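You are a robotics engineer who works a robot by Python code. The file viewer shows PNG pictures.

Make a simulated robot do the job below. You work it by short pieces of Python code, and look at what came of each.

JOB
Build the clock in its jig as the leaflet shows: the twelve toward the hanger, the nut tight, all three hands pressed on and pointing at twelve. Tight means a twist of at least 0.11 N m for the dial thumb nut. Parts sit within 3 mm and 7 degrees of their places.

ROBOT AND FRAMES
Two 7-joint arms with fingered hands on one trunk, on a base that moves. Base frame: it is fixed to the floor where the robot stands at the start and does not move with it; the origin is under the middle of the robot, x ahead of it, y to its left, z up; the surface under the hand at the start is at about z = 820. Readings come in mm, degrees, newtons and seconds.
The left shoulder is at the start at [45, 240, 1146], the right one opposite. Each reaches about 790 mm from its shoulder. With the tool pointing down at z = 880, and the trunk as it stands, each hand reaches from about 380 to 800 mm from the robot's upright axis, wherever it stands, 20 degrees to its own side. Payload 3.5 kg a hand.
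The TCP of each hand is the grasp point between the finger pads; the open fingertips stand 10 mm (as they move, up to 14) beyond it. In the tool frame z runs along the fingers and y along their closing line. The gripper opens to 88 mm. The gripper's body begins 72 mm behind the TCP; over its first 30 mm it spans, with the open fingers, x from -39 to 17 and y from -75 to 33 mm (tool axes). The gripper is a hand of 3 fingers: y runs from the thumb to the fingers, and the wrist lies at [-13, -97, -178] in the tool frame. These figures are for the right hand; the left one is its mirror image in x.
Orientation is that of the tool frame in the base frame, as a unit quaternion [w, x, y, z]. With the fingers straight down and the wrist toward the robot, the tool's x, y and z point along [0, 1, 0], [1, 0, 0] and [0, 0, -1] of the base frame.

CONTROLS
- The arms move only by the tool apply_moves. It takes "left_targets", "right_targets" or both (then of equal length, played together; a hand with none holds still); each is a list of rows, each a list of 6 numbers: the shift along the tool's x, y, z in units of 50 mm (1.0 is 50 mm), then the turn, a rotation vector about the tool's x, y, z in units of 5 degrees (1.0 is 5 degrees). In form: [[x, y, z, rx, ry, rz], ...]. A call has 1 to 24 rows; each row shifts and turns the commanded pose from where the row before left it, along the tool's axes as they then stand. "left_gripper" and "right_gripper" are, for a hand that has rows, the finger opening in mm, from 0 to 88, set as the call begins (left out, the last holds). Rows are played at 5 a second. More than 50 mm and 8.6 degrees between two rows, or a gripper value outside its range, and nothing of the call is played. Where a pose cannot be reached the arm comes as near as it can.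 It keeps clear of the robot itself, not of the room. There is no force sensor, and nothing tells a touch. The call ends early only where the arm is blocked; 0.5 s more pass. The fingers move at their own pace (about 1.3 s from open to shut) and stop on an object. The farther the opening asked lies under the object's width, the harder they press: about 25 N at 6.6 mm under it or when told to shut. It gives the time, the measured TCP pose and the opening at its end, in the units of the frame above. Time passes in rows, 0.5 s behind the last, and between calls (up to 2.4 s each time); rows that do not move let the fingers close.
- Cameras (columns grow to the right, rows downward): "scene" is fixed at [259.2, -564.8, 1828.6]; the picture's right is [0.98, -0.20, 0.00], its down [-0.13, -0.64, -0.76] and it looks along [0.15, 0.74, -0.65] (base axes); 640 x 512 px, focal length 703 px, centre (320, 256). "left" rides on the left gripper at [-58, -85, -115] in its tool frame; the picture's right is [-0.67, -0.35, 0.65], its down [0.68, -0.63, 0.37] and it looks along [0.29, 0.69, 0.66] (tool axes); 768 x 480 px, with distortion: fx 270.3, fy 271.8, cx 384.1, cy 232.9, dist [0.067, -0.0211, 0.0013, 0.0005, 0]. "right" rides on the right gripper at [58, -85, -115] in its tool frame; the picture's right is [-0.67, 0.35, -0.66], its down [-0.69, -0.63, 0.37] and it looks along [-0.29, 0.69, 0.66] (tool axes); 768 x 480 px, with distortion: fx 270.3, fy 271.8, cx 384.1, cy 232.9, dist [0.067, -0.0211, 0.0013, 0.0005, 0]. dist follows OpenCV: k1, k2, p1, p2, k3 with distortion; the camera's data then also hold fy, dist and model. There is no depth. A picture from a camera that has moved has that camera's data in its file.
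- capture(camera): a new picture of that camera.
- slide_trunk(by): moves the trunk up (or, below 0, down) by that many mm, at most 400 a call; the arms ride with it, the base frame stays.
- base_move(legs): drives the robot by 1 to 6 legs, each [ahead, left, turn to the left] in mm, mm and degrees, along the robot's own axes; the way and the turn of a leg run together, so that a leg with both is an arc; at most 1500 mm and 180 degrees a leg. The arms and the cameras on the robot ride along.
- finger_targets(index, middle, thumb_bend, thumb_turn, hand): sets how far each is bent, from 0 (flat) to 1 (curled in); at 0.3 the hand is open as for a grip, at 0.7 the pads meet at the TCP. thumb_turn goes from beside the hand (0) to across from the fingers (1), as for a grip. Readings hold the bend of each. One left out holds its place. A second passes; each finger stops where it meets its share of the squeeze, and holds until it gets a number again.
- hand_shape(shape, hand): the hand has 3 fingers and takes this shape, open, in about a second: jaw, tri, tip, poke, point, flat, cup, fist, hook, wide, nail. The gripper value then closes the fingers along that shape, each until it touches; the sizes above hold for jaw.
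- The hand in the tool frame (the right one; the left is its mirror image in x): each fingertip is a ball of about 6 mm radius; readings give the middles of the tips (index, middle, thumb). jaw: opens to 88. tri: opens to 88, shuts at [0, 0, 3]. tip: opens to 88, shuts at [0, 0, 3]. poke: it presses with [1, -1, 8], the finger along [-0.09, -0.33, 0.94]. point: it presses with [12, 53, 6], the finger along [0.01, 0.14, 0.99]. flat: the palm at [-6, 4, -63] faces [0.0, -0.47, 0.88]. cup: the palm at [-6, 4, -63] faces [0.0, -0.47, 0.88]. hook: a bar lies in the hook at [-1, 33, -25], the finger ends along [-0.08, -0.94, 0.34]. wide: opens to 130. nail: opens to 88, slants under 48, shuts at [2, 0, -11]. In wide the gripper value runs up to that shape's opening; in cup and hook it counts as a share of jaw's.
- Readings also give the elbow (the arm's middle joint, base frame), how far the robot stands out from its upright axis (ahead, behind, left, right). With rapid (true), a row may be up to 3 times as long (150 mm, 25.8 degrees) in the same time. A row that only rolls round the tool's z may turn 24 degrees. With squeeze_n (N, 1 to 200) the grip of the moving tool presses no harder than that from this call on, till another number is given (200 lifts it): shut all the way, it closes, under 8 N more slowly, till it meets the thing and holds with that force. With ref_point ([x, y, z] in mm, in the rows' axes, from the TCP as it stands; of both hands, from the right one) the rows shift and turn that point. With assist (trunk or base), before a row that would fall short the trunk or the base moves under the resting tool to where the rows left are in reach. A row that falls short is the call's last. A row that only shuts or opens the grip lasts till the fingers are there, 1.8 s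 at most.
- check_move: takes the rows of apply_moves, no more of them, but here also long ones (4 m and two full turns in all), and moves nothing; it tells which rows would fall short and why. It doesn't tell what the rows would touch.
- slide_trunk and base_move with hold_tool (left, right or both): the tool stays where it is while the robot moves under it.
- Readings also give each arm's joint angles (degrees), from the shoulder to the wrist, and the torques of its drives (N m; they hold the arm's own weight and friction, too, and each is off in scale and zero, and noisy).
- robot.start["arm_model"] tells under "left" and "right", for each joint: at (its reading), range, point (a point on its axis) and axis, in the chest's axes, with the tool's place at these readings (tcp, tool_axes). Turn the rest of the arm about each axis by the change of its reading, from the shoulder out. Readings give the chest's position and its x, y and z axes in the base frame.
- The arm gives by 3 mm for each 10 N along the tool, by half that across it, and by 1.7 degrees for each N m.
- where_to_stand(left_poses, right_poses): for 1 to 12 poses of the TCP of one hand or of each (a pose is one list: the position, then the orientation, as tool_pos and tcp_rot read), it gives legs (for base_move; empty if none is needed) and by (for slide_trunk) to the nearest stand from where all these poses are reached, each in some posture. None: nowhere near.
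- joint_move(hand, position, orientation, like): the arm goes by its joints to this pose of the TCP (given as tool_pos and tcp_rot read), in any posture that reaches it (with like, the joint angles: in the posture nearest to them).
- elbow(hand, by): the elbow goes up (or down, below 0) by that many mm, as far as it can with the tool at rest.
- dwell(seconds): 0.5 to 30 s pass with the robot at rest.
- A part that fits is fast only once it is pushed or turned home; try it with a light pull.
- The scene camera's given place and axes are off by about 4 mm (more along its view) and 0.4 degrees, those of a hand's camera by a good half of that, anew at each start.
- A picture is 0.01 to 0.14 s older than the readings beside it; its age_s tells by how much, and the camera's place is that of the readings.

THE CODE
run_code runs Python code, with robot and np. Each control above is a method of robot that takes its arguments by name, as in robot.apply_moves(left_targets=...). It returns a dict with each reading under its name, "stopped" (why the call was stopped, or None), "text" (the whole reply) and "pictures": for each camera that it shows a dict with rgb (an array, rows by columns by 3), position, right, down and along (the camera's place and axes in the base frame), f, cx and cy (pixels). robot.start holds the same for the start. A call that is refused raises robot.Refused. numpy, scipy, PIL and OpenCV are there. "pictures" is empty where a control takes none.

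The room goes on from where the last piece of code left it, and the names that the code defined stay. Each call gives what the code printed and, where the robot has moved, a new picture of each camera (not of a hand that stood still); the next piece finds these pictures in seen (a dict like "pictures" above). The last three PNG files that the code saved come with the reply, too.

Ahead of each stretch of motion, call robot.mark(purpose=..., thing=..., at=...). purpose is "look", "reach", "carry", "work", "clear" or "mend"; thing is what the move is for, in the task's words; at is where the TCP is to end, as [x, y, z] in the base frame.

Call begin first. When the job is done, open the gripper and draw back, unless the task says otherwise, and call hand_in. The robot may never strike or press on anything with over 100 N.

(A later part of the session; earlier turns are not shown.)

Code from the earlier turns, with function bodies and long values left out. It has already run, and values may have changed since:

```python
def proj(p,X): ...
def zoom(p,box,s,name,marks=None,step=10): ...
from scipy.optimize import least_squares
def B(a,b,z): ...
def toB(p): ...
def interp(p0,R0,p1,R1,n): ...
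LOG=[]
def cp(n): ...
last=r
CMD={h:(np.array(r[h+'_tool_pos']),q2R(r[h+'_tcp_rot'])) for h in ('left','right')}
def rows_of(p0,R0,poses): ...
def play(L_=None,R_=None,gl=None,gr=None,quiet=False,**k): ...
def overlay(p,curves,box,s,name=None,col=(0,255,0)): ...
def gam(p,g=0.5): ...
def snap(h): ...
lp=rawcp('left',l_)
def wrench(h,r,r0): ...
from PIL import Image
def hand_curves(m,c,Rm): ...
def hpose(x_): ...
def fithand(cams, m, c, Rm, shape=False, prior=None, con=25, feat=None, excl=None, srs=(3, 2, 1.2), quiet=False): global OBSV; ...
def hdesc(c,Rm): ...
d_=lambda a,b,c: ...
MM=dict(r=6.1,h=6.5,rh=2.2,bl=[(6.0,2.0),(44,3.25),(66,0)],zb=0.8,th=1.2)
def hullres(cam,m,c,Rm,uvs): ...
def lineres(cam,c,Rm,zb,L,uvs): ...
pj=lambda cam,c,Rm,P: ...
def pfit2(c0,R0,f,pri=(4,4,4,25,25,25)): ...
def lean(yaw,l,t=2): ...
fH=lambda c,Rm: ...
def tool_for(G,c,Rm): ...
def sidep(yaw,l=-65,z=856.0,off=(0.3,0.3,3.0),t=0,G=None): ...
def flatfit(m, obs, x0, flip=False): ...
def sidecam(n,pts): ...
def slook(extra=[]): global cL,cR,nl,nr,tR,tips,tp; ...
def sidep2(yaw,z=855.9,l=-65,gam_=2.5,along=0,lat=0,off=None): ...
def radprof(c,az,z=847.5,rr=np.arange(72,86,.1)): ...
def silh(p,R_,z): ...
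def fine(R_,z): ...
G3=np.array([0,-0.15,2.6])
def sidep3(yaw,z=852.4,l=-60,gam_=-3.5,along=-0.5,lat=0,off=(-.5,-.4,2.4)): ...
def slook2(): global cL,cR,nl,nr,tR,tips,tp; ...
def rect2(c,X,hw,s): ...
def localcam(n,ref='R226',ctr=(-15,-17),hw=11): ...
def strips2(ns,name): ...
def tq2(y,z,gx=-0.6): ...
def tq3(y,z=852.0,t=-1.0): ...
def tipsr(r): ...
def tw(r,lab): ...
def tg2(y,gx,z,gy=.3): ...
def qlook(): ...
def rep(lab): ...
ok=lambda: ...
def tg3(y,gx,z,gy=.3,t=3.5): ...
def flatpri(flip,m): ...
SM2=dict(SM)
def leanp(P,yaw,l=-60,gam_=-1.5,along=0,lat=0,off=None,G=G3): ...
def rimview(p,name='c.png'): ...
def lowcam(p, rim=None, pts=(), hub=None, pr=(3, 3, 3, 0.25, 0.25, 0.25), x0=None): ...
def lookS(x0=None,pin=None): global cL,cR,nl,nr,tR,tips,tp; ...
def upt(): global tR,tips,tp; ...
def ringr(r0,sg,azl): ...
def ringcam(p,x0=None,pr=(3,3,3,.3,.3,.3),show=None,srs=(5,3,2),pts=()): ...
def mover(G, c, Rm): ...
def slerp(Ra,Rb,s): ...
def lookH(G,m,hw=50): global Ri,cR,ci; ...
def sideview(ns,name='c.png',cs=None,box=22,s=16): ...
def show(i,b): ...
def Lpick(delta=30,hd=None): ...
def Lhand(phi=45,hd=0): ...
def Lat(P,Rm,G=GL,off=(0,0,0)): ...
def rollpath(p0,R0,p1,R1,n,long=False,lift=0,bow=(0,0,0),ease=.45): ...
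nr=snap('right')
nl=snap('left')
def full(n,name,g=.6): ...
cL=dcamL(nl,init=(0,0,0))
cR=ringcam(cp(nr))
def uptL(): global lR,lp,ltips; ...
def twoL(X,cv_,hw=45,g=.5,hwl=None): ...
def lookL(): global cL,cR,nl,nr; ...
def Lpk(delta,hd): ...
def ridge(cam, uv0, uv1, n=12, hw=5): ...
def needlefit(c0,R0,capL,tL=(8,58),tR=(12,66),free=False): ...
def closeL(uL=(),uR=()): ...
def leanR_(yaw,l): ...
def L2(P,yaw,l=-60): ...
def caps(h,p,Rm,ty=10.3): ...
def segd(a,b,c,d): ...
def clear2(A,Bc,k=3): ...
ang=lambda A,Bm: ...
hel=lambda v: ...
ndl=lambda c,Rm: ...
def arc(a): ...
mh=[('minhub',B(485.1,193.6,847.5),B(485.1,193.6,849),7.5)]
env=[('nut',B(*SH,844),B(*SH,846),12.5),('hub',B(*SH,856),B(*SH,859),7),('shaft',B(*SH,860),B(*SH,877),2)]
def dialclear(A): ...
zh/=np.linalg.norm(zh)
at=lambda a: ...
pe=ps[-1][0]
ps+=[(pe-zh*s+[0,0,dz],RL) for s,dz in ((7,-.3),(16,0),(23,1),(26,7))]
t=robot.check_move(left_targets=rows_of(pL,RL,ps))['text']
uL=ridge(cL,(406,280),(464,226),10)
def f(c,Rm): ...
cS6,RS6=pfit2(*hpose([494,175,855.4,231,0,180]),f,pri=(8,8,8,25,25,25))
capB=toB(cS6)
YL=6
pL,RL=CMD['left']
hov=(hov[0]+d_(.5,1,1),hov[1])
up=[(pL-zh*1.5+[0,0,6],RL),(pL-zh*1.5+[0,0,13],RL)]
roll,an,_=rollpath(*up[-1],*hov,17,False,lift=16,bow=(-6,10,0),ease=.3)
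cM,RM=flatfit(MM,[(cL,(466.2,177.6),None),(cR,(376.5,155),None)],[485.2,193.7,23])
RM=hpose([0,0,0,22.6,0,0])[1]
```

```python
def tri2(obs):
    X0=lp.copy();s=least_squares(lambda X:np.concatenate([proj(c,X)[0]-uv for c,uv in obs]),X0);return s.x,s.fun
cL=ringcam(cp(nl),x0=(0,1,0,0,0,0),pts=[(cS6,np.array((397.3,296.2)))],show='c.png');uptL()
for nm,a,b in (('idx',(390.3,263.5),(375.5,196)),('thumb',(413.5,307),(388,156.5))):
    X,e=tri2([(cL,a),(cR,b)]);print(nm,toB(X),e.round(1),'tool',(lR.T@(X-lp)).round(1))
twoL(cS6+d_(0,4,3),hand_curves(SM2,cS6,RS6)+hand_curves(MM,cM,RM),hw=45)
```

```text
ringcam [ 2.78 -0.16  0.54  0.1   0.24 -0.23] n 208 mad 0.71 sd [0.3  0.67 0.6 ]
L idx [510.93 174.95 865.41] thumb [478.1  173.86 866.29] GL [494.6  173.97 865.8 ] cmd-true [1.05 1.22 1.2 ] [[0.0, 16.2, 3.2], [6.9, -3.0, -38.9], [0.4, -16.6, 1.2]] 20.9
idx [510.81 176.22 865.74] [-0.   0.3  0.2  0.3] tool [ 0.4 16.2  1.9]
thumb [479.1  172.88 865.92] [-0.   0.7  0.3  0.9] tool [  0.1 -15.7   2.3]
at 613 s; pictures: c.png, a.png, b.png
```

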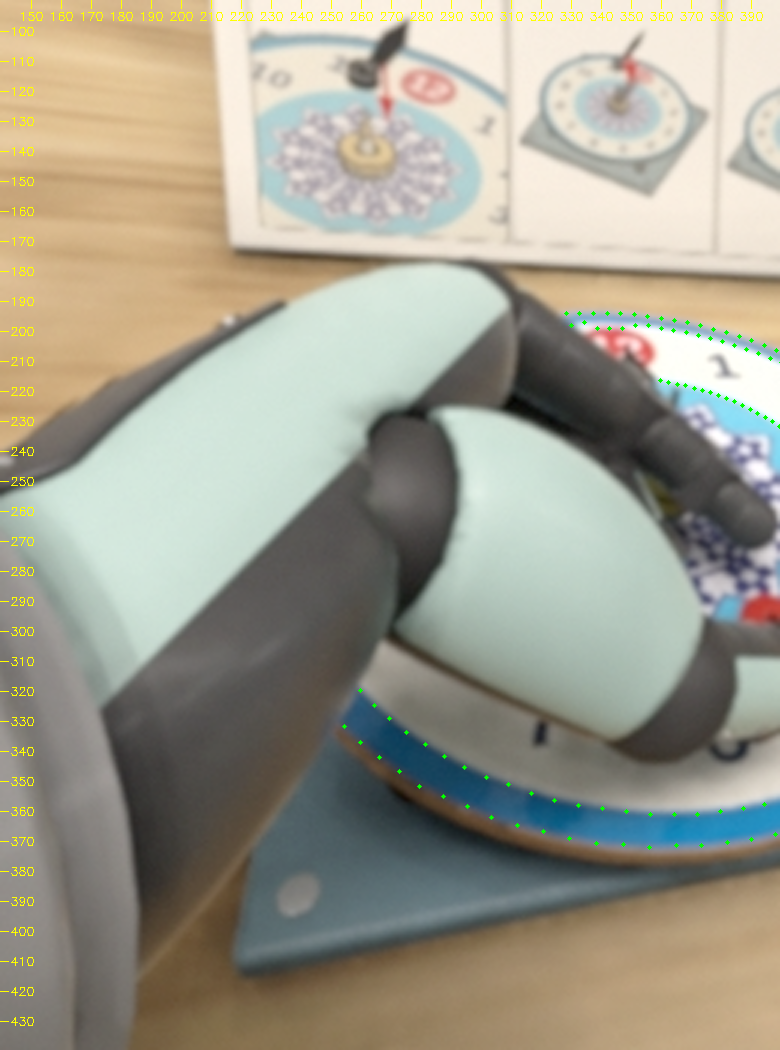

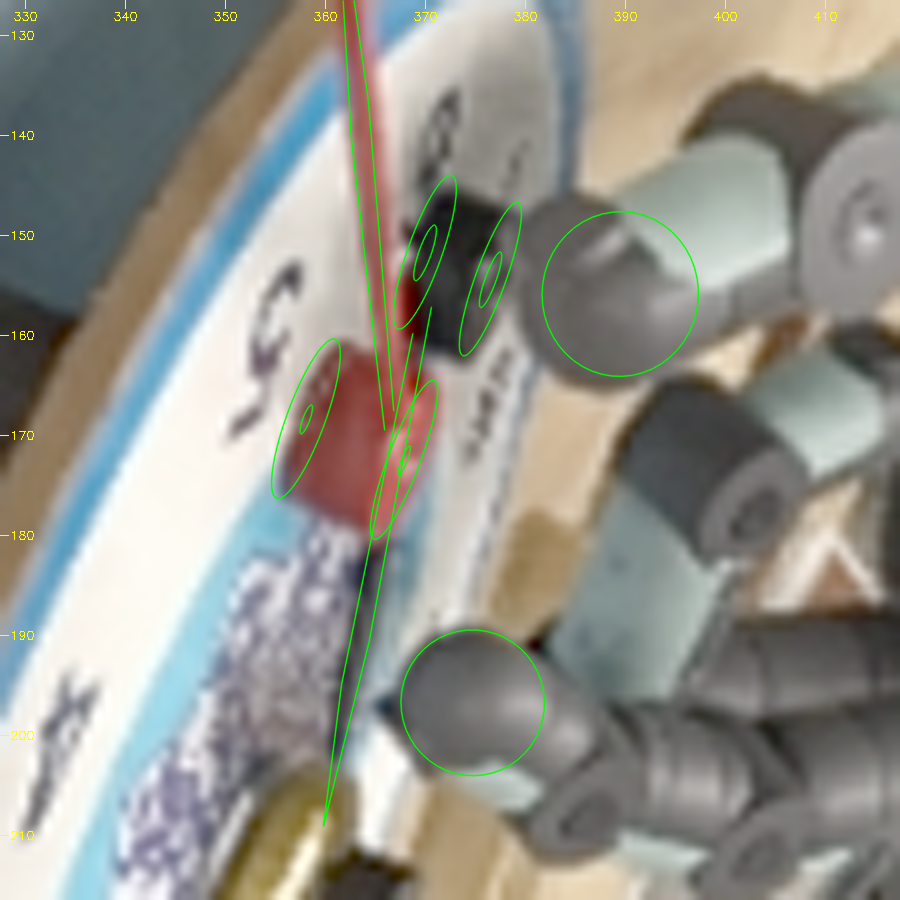

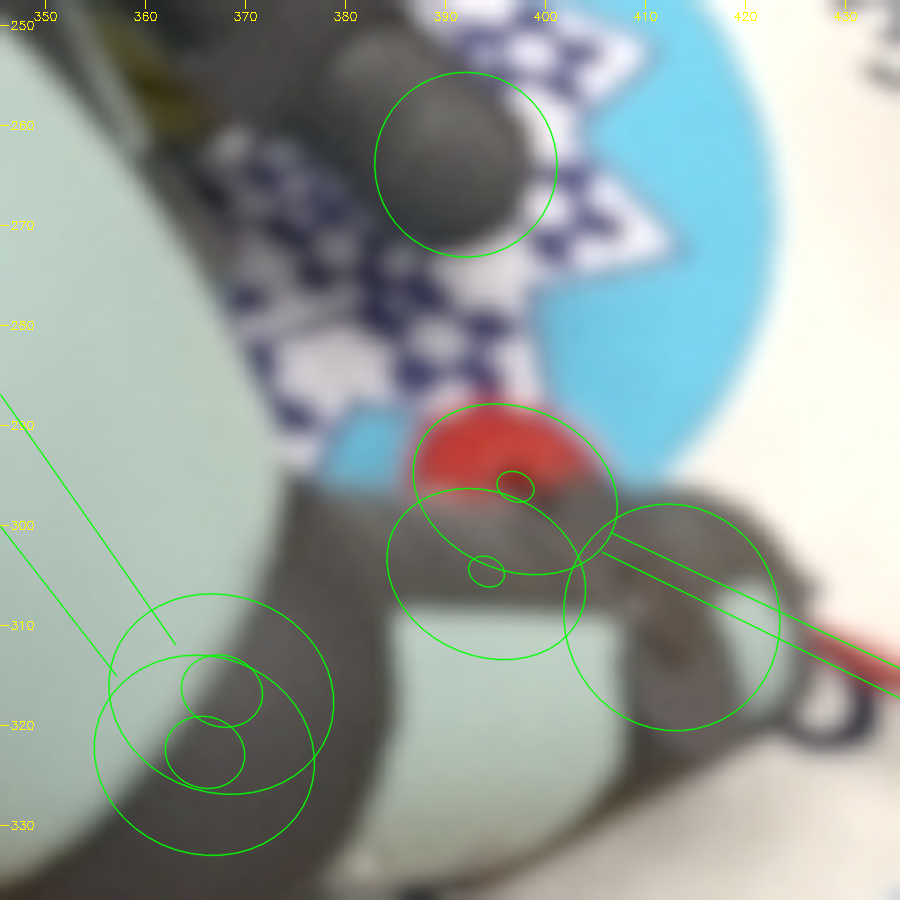

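```python
p0,R0=CMD['left'];pH=p0.copy()
play(L_=[(p0+d_(.2,.1,dz),R0) for dz in (-2,-5.5,-9,-11.3,-12)])
def lookL(pts=()):
    global nr,nl,cL,cR
    nr=snap('right');nl=snap('left');cL=ringcam(cp(nl),x0=XL,pts=pts);cR=ringcam(cp(nr));uptL()
XL=cL['x'].copy();lookL()
twoL(cS6+d_(0,4,0),hand_curves(SM2,cS6,RS6)+hand_curves(MM,cM,RM),hw=45)
```

```text
t 614.3 chest [24.2, 126.4, 1149.7]
left [392.1 351.1 856.9] B [495.69 176.92 856.9 ] err [ 0.13 -0.54  0.48] rot err [-0.09  0.16 -0.25] w 20.9 
   q [95.4, 52.6, -132.1, 122.5, -22.7, -59.9, -139.4] el [176.0, 603.2, 1179.6] tips [[0.0, 16.2, 3.2], [6.9, -3.0, -38.9], [0.4, -16.6, 1.2]]
ringcam [ 2.47  1.17 -0.63  0.    0.07  0.04] n 208 mad 0.74 sd [0.29 0.73 0.6 ]
ringcam [ 2.02  0.94 -0.71 -0.32  0.01 -0.04] n 166 mad 0.32 sd [1.04 0.56 0.39]
L idx [511.59 175.51 854.61] thumb [478.77 174.21 855.42] GL [495.27 174.42 854.97] cmd-true [0.58 0.86 0.03] [[0.0, 16.2, 3.2], [6.9, -3.0, -38.9], [0.4, -16.6, 1.2]] 20.9
at 614 s; pictures: scene, left, a.png, b.png
```

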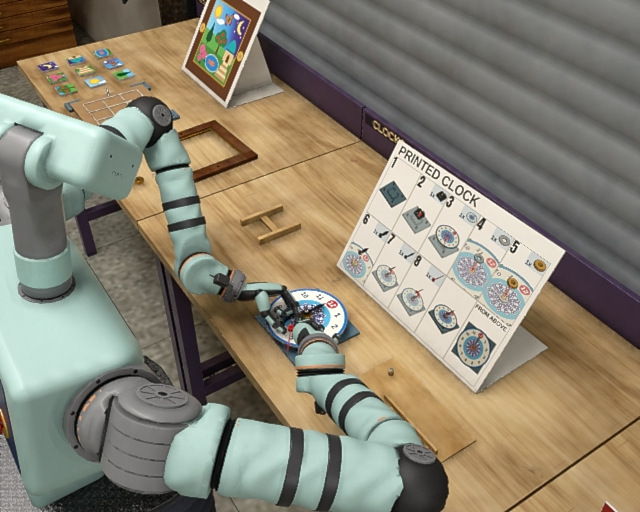

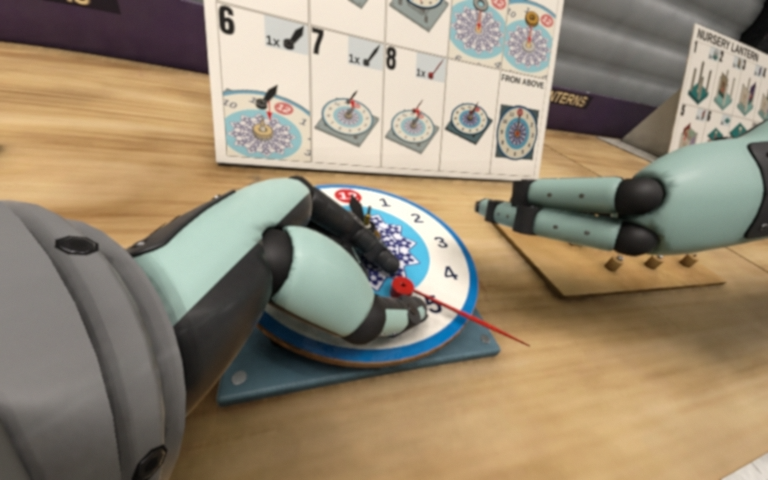

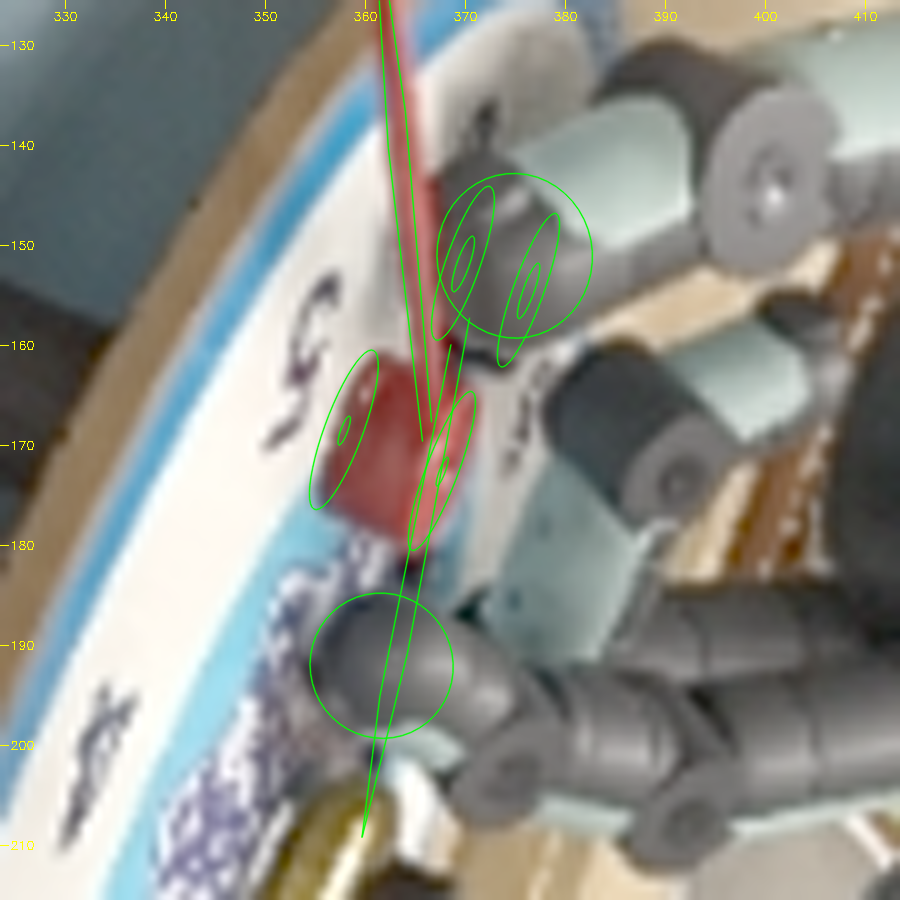

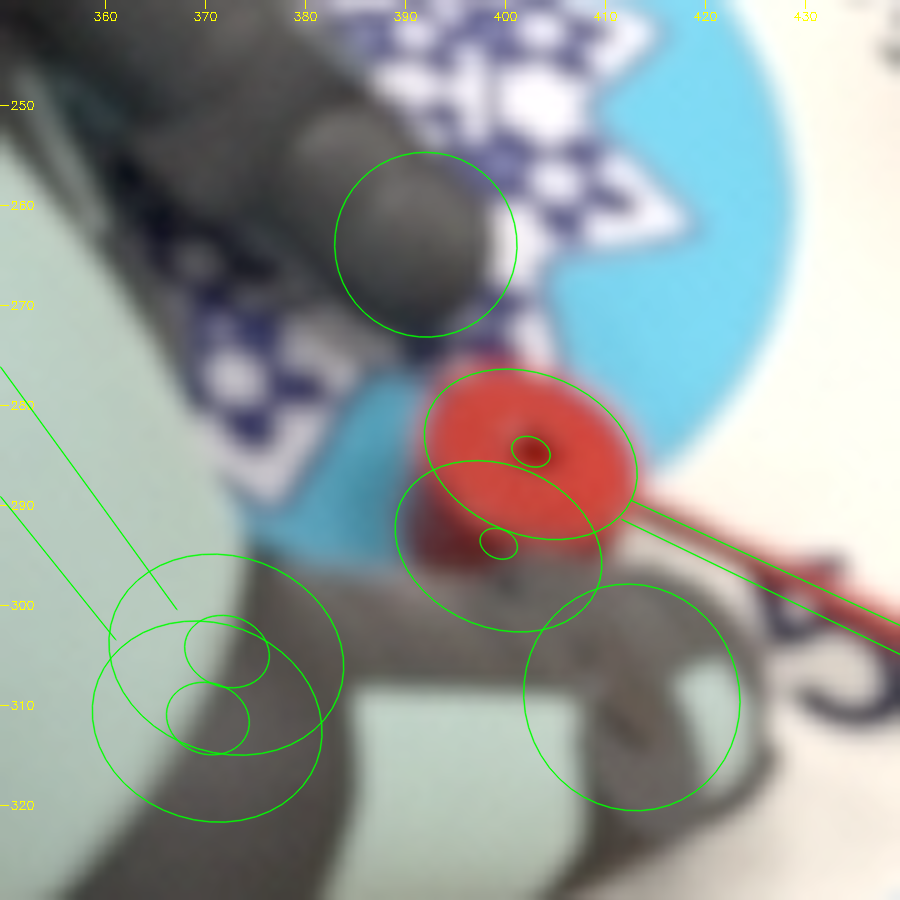

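```python
T_=[]
for nm,a,b in (('idx',(390.3,263.5),(361.7,192.3)),('thumb',(414,308),(373.5,151))):
    X,e=tri2([(cL,a),(cR,b)]);print(nm,toB(X),e.round(1),'tool',(lR.T@(X-lp)).round(1));T_.append(X)
X,e=tri2([(cL,(402.9,284.6)),(cR,(368.2,172.6))]);print('foot',toB(X),e.round(1),'mid',toB(np.mean(T_,0)))
p0,R0=CMD['left'];r0=last
dxy=np.clip(toB(X-np.mean(T_,0))[:2]+[0,.4],-.8,.8);print(dxy)
play(L_=[(p0+d_(*(dxy*s),dz),R0) for s,dz in ((.5,-1.0),(1,-1.8),(1,-2.2),(1,-2.3),(1,-2.3),(1,-2.3),(1,-2.3))],gl=0,squeeze_n=4)
lookL();print(wrench('left',last,r0).round(1))
twoL(cS6+d_(0,4,0),hand_curves(SM2,cS6,RS6),hw=45)
```

```text
idx [512.13 176.47 854.48] [-0.  0.  0.  0.] tool [ 0.6 16.8  2.5]
thumb [479.27 173.11 854.95] [0.  0.6 0.2 0.8] tool [  0.2 -16.2   2.4]
foot [494.94 174.16 855.28] [ 0. -0. -0. -0.] mid [495.7  174.79 854.71]
[-0.76 -0.23]
t 615.9 chest [23.8, 126.2, 1149.7]
left [391.3 349.1 855.8] B [494.2  175.37 855.8 ] err [-0.05 -2.05  1.68] rot err [ 0.04 -0.52 -0.36] w 10.7 
   q [94.9, 52.3, -131.7, 122.3, -22.7, -60.6, -139.5] el [177.0, 602.3, 1174.1] tips [[-0.4, 10.6, 2.9], [8.2, -3.3, -43.9], [-0.9, -10.2, 2.1]]
ringcam [ 3.32  0.77  0.41 -0.19  0.45  0.03] n 208 mad 0.71 sd [0.28 0.72 0.67]
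ringcam [ 2.55  1.01  0.02 -0.52  0.52 -0.05] n 177 mad 0.25 sd [1.06 0.57 0.38]
L idx [506.01 173.45 854.32] thumb [485.28 171.77 855.21] GL [495.27 172.84 854.16] cmd-true [-0.17  2.22 -1.46] [[-0.4, 10.6, 2.9], [8.2, -3.3, -43.9], [-0.9, -10.2, 2.1]] 10.7
[2.2 0.6 7.2]
at 616 s; pictures: scene, left, a.png, b.png
```

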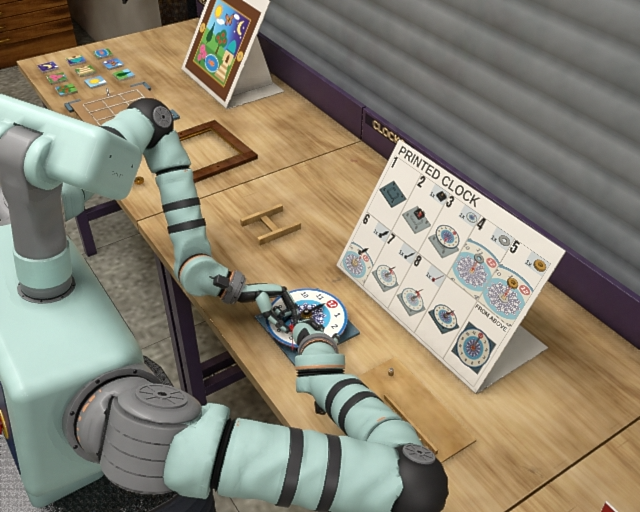

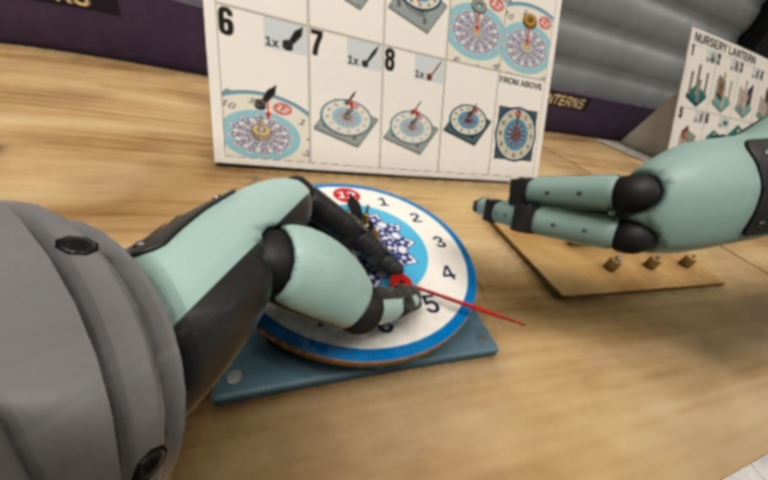

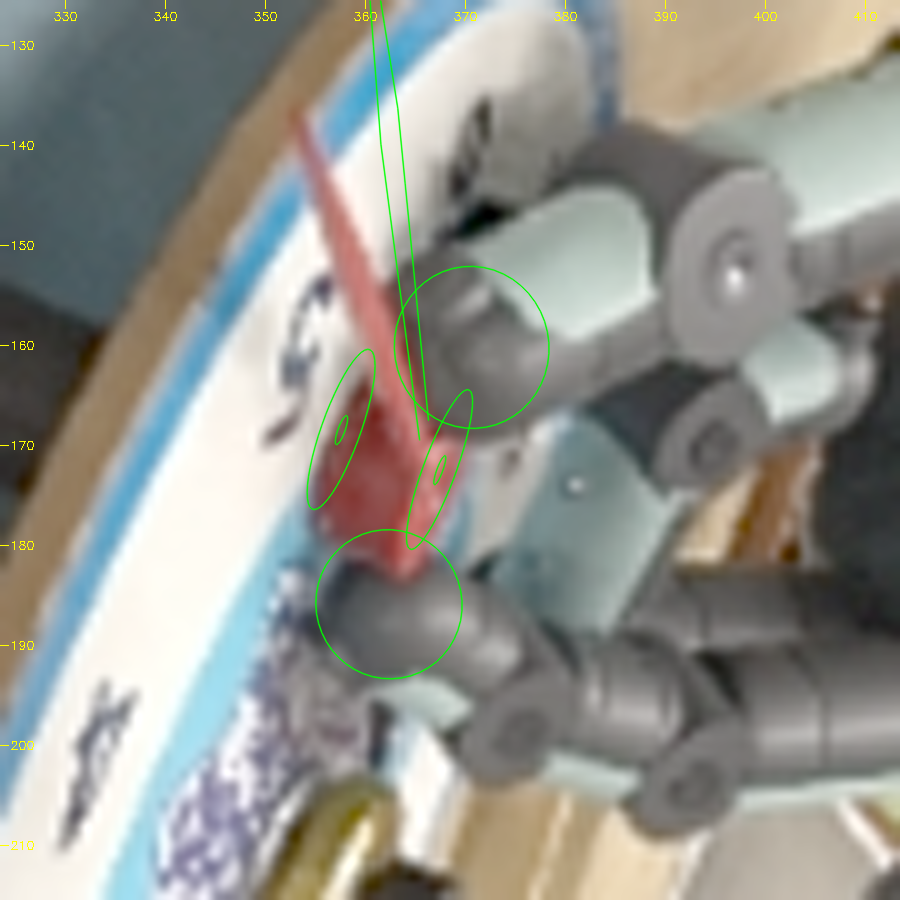

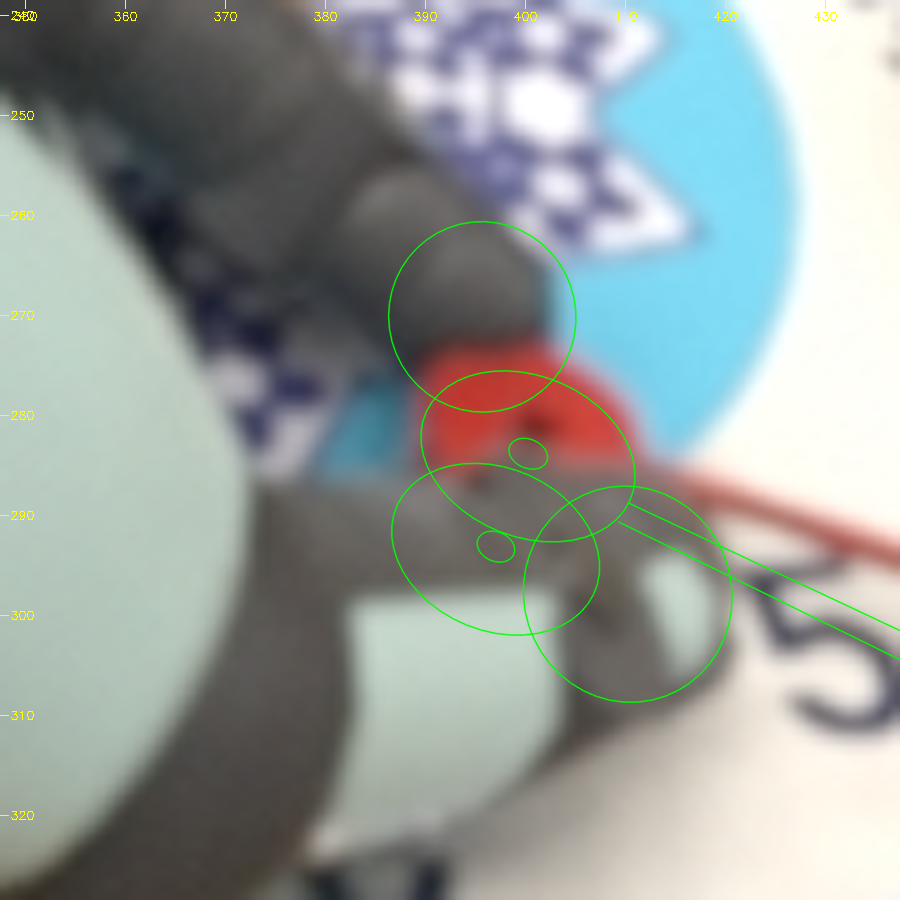

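```python
uL=ridge(cL,(425,289),(515,320.5),10,hw=4)
def f(c,Rm):
    return np.r_[(pj(cL,c,Rm,[0,0,0])-[400.8,281])/.4,lineres(cL,c,Rm,.9,62,uL)/.6,(pj(cL,c,Rm,[68.5,0,.9])-[525.5,324])/1.5,(pj(cR,c,Rm,[68.5,0,.9])-[352.8,135.8])/1.,hullres(cR,SM2,c,Rm,[(354.2,177),(359,166),(363.5,183.5),(370,172)])/.7,np.degrees(Rm[2,:2])/1.5]
cS7,RS7=pfit2(*hpose([496,173.5,855.4,243,0,180]),f,pri=(8,8,8,25,25,25))
print('cap axis pt in tool',(lR.T@(cS7+RS7[:,2]*1.5-lp)).round(1))
cs=[[lp+lR@[x,y,z] for y in np.linspace(-5,30,6)] for x,z in ((9,-26),(14,-26),(19,-26))]
Image.fromarray(overlay(gam(cR,.4),cs+hand_curves(MM,cM,RM)+hand_curves(SM2,cS7,RS7),(345,130,425,215),11)).save('a.png')
Image.fromarray(zoom(gam(cR,.35),(345,140,425,215),12,None)).save('b.png')
```

```text
foot [496.87 173.48 855.6 ] heading -120.3 blade rise 1.2 axis [-0.01 -0.02 -1.  ] 
  sd [0.4 0.2 0.3 0.4 1.5 0.4] res [ 0.2 -0.9 -0.2  0.  -0.   0.1 -0.3 -0.1  0.  -0.   0.   0.1 -0.3  0.5  0.   0.3  0.3 -1.2  1.   0.2  0.8  0.1]
cap axis pt in tool [0.3 1.5 2.3]
at 616 s; pictures: a.png, b.png
```

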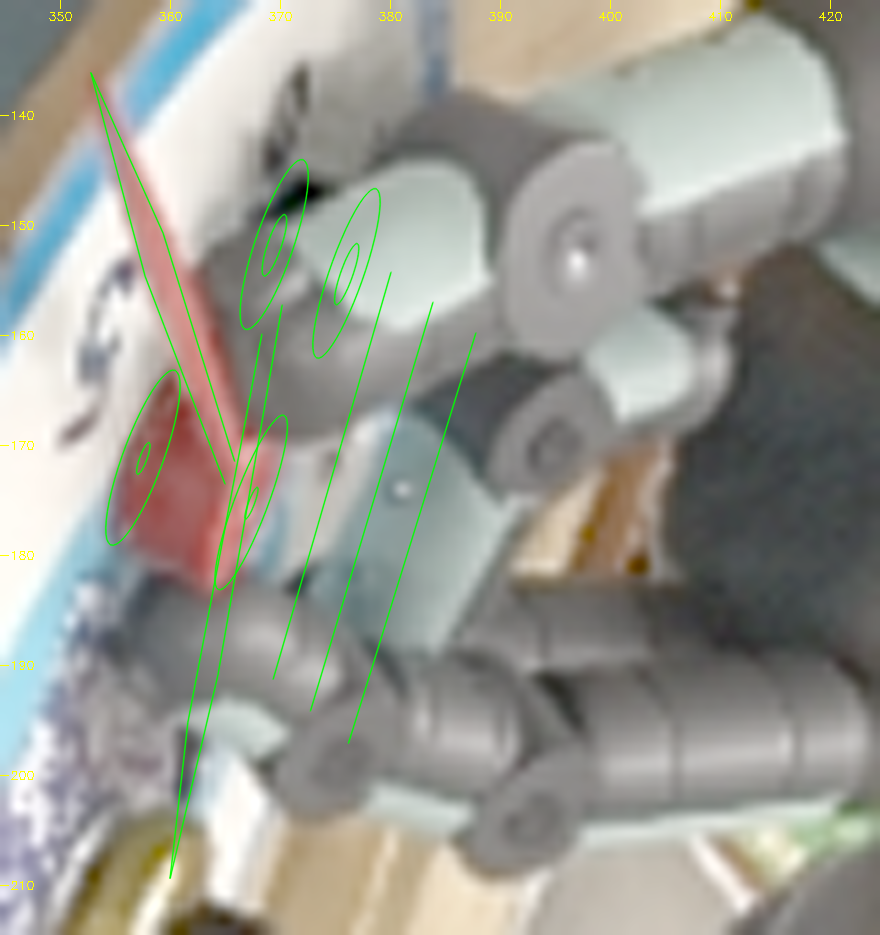

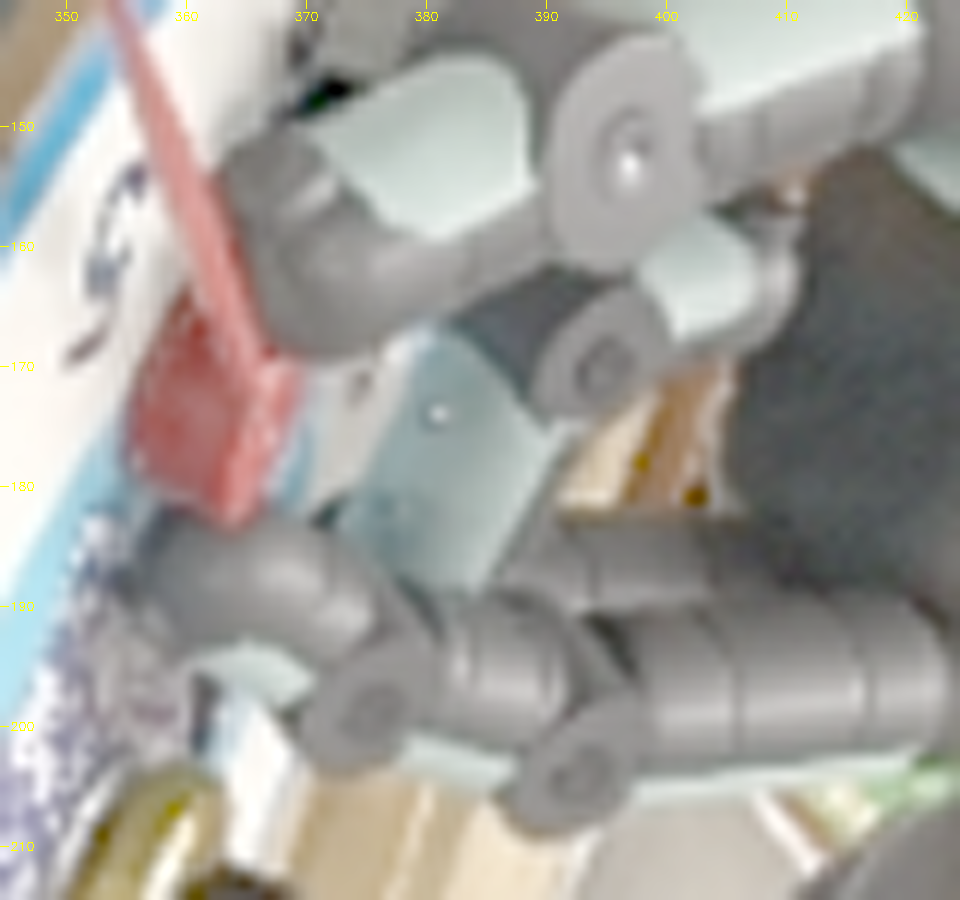

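```python
p0,R0=CMD['left'];Gc=p0+R0@G3
R1=leanR_(11,-55);p1=Gc+d_(1.3,0,.2)-R1@G3
play(L_=[(p0+[0,0,.3],R0),(p0+[0,0,.3],R0)]+interp(p0,R0,p1,R1,2)+[(p1,R1)],gl=18)
lookL();print(wrench('left',last,r0).round(1))
twoL(cS7+d_(0,4,0),hand_curves(SM2,cS7,RS7),hw=45)
```

```text
t 618.0 chest [24.0, 126.1, 1148.7]
left [390.8 349.3 856.1] B [493.81 175.75 856.1 ] err [-1.61 -2.21  1.71] rot err [ 0.06 -0.26 -0.47] w 16.7 
   q [95.0, 51.2, -130.6, 124.9, -12.2, -66.4, -143.0] el [181.8, 598.2, 1176.0] tips [[-0.3, 15.1, 2.4], [8.2, -3.3, -43.9], [-0.9, -13.6, 3.1]]
ringcam [ 2.89  0.24 -0.11  0.08  0.09  0.02] n 213 mad 0.70 sd [0.23 0.74 0.58]
ringcam [ 1.8   0.85 -0.47 -0.37  0.05 -0.04] n 171 mad 0.30 sd [1.04 0.57 0.39]
L idx [509.57 176.1  854.88] thumb [481.5  170.02 854.81] GL [494.57 173.36 854.43] cmd-true [ 1.83  1.71 -1.53] [[-0.3, 15.1, 2.4], [8.2, -3.3, -43.9], [-0.9, -13.6, 3.1]] 16.7
[-1.6 -0.6  6.1]
at 618 s; pictures: scene, left, a.png, b.png
```

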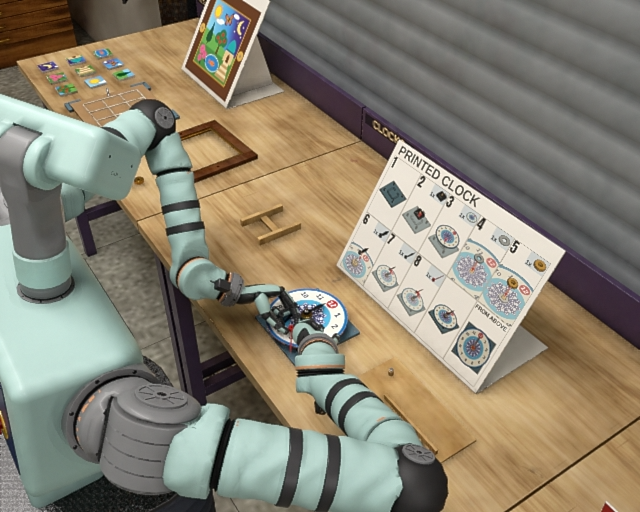

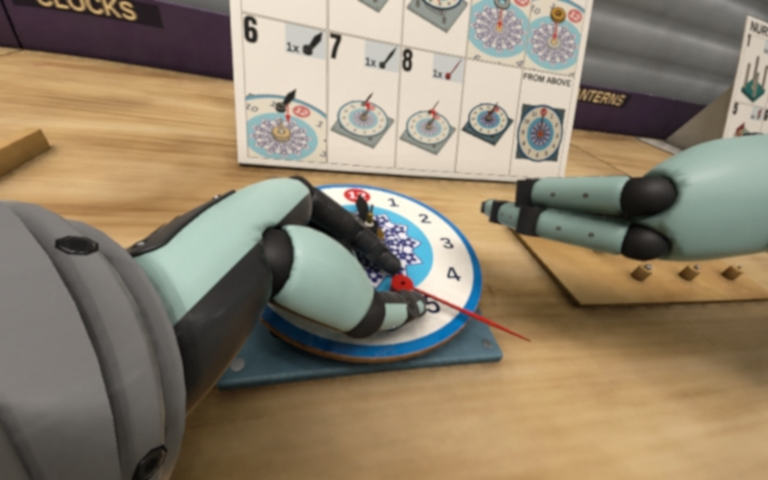

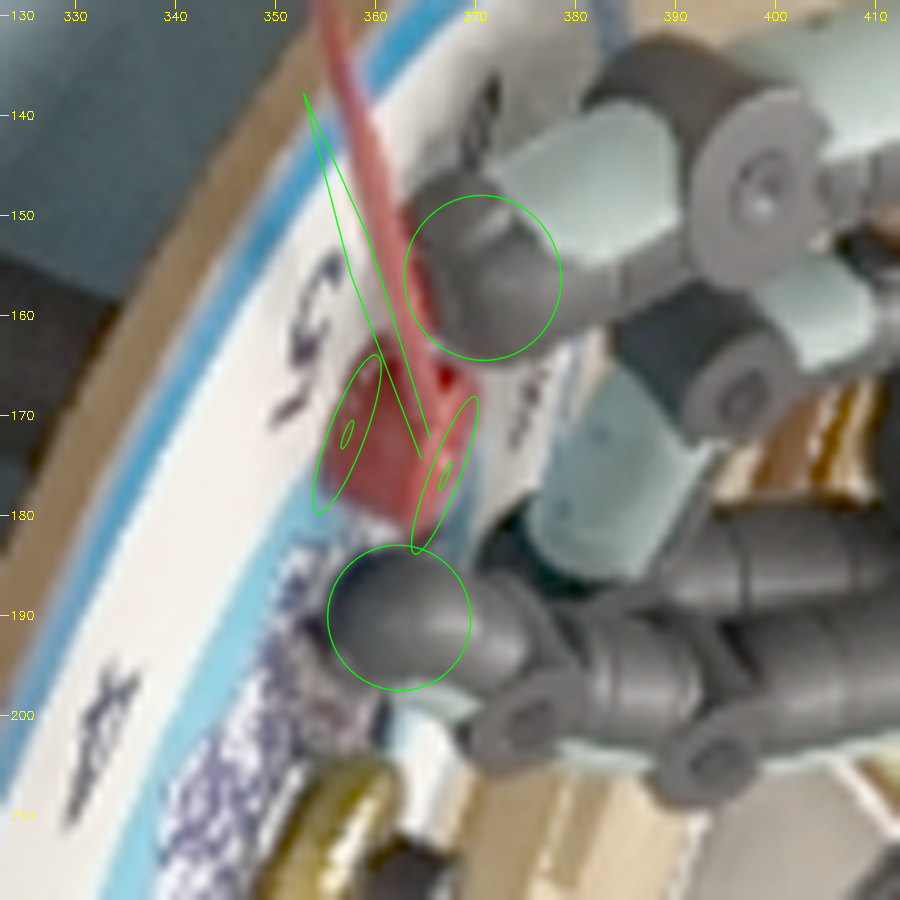

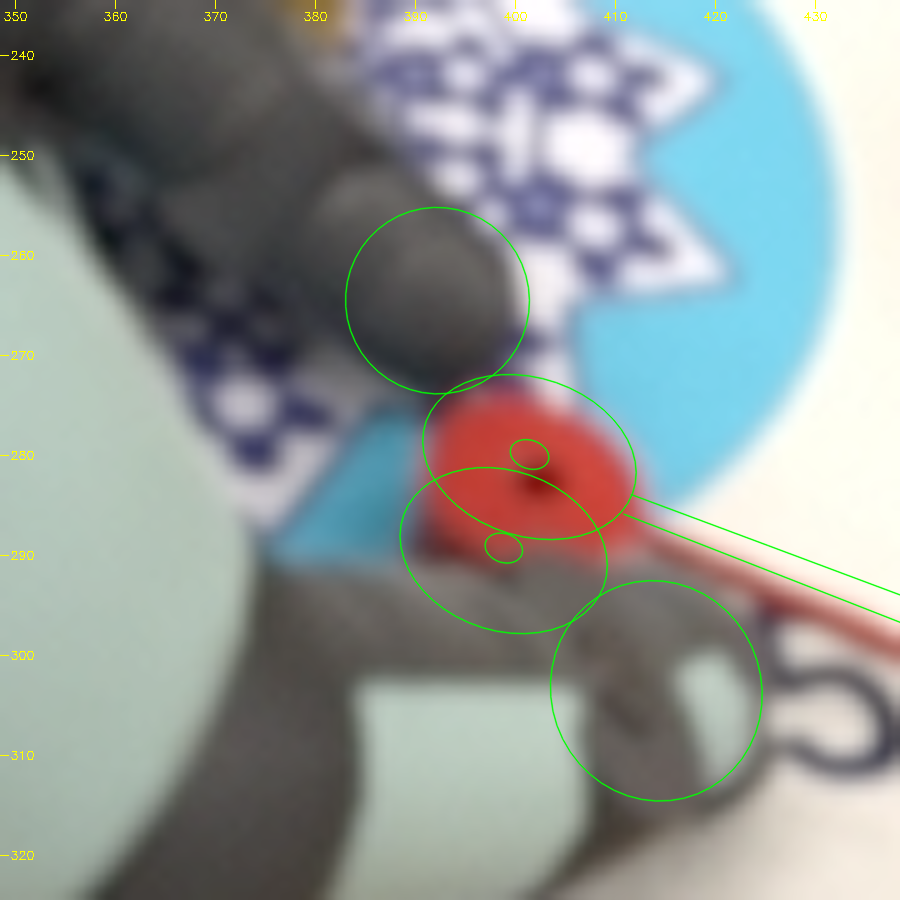

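```python
cs=[[B(a,b,847.5) for a in np.linspace(480,525,8)] for b in (195,205,215,225)]
Image.fromarray(overlay(gam(cR,.3),cs+hand_curves(MM,cM,RM)[:1],(350,150,410,210),15)).save('a.png')
Image.fromarray(zoom(gam(cR,.28),(350,150,410,210),15,None)).save('b.png')
for y in (0,10,20):
    for x,z in ((19,-26),(22,-30),(22,-40)):print(x,y,z,toB(lp+lR@[x,y,z]).round(1),proj(cR,lp+lR@[x,y,z]).round(1))
for i in range(-6,0):print(LOG[i]['t'],LOG[i]['left_joint torques'],LOG[i]['left_bend'],toB(LOG[i]['left_tool_pos']))
x=gam(cp(nr),.5);Image.fromarray(zoom(x,(280,0,640,260),3,None)).save('c.png')
```

```text
19 0 -26 [488.5 207.1 855.2] [[381.2 157.4]]
22 0 -30 [487.6 212.1 855. ] [[382.7 155.4]]
22 0 -40 [486.1 220.1 860.8] [[391.5 154.7]]
19 10 -26 [498.4 209.  855.3] [[378.2 168.2]]
22 10 -30 [497.5 213.9 855.1] [[379.7 166. ]]
22 10 -40 [495.9 221.9 860.8] [[388.4 165.1]]
19 20 -26 [508.2 210.8 855.3] [[375.3 178.4]]
22 20 -30 [507.3 215.7 855.2] [[376.9 176.1]]
22 20 -40 [505.8 223.7 860.9] [[385.4 174.9]]
606.2 [10.23, 3.23, 3.84, 1.77, -0.34, -0.1, -0.03] [0.67, 0.93, 0.67, 1.0] [448.94 145.46 870.1 ]
609.0 [10.33, 2.38, 4.19, 1.58, -0.27, -0.2, 0.02] [0.67, 0.93, 0.67, 1.0] [452.16 136.69 865.2 ]
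613.2 [11.56, 3.25, 3.45, 1.33, -0.26, -0.42, 0.01] [0.6, 0.93, 0.61, 1.0] [494.95 176.69 867.  ]
614.3 [10.47, 2.33, 3.33, 1.67, -0.18, -0.27, -0.04] [0.61, 0.93, 0.61, 1.0] [495.69 176.92 856.9 ]
615.9 [7.84, 1.59, 0.7, 2.01, 0.21, 0.94, -0.17] [0.64, 0.96, 0.66, 1.0] [494.2  175.37 855.8 ]
618.0 [8.38, 2.46, 1.16, 0.54, 0.55, 0.25, -0.13] [0.61, 0.96, 0.63, 1.0] [493.81 175.75 856.1 ]
at 618 s; pictures: a.png, b.png, c.png
```

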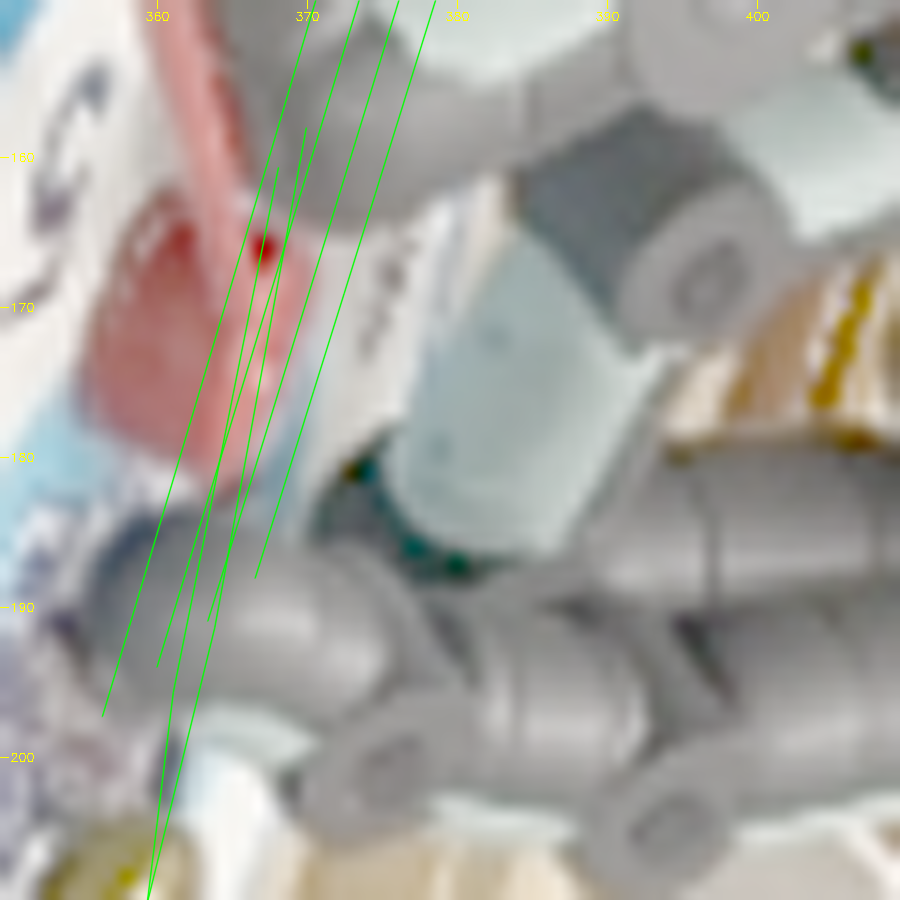

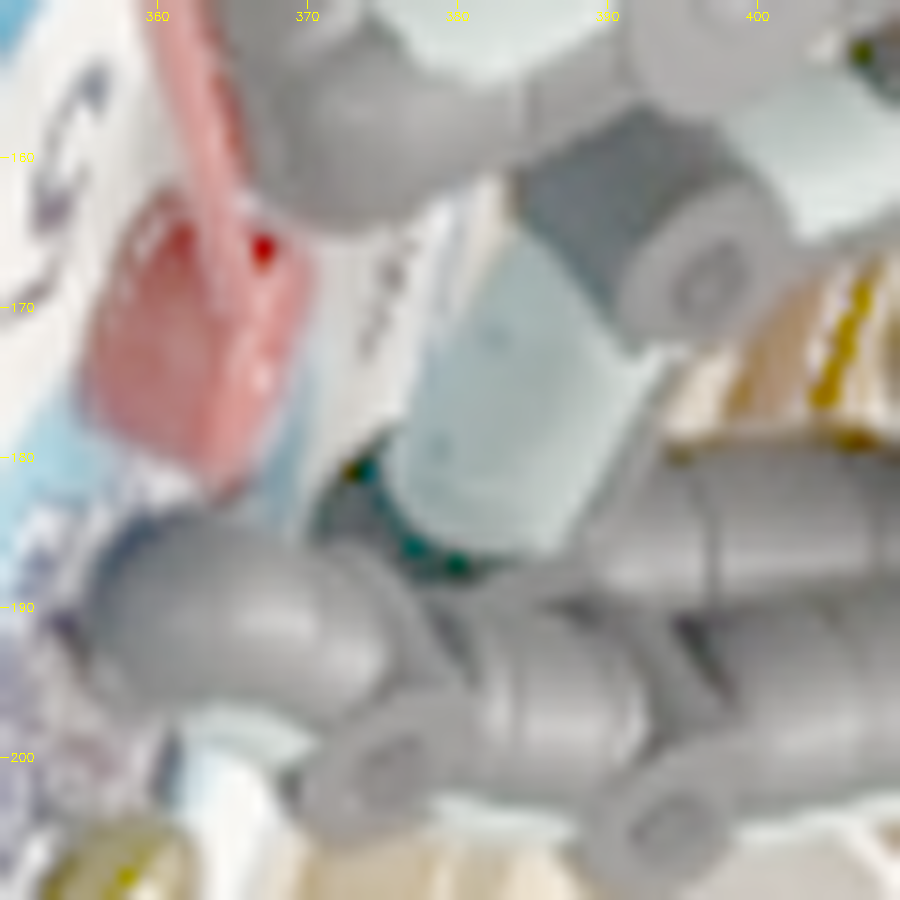

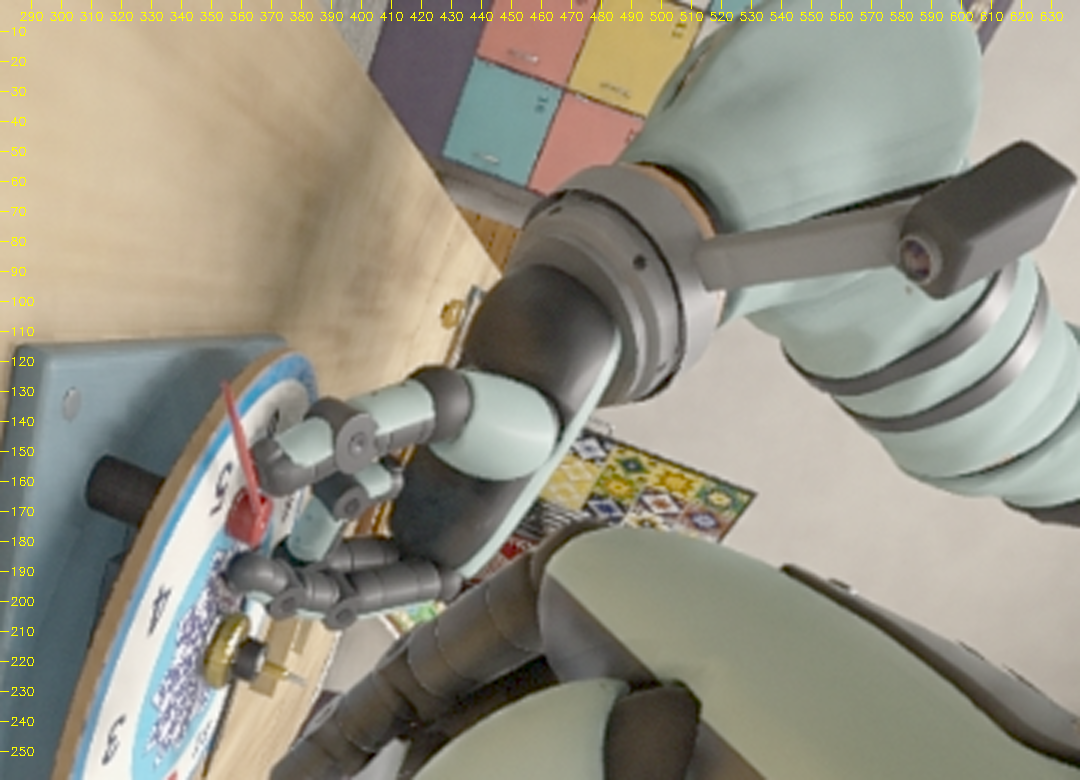

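```python
uL=ridge(cL,(425,294),(518,335),10,hw=4)
def f(c,Rm):
    return np.r_[(pj(cL,c,Rm,[0,0,0])-[402.2,282.4])/.4,lineres(cL,c,Rm,.9,62,uL)/.6,(pj(cL,c,Rm,[68.5,0,.9])-[529.5,340])/1.5,(pj(cR,c,Rm,[68.5,0,.9])-[354,127])/1.,hullres(cR,SM2,c,Rm,[(354.8,175),(360,162.5),(364.5,182.3),(370.3,168)])/.7,np.degrees(Rm[2,:2])/1.]
cS7,RS7=pfit2(*hpose([495.5,173.5,855.4,237,0,180]),f,pri=(8,8,8,25,25,25))
print('cap axis pt in tool',(lR.T@(cS7+RS7[:,2]*.8-lp)).round(1))
T_=[]
for nm,a,b in (('idx',(391.3,264.5),(362.3,190.2)),('thumb',(414.5,302.5),(371,156.3))):
    X,e=tri2([(cL,a),(cR,b)]);print(nm,toB(X),e.round(1),'tool',(lR.T@(X-lp)).round(1));T_.append(X)
print(toB(np.mean(T_,0)))
twoL(cS7+d_(0,4,0),hand_curves(SM2,cS7,RS7),hw=40)
```

```text
foot [495.23 173.44 855.49] heading -123.2 blade rise 0.1 axis [ 0. -0. -1.] 
  sd [0.3 0.2 0.3 0.4 1.  0.4] res [-0.2 -0.2  0.7 -0.3 -0.3 -0.1  0.2  0.   0.  -0.   0.2  0.   0.   0.3 -0.2 -0.3 -0.4  0.1  1.1 -0.3  0.1 -0.2]
cap axis pt in tool [-0.2  0.5  2.5]
idx [509.75 176.61 854.67] [-0.   0.   0.   0.1] tool [ 0.1 15.4  2.1]
thumb [481.61 169.85 855.17] [-0.   0.3  0.1  0.4] tool [ -1.3 -13.5   3. ]
[495.68 173.23 854.92]
at 618 s; pictures: a.png, b.png
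```

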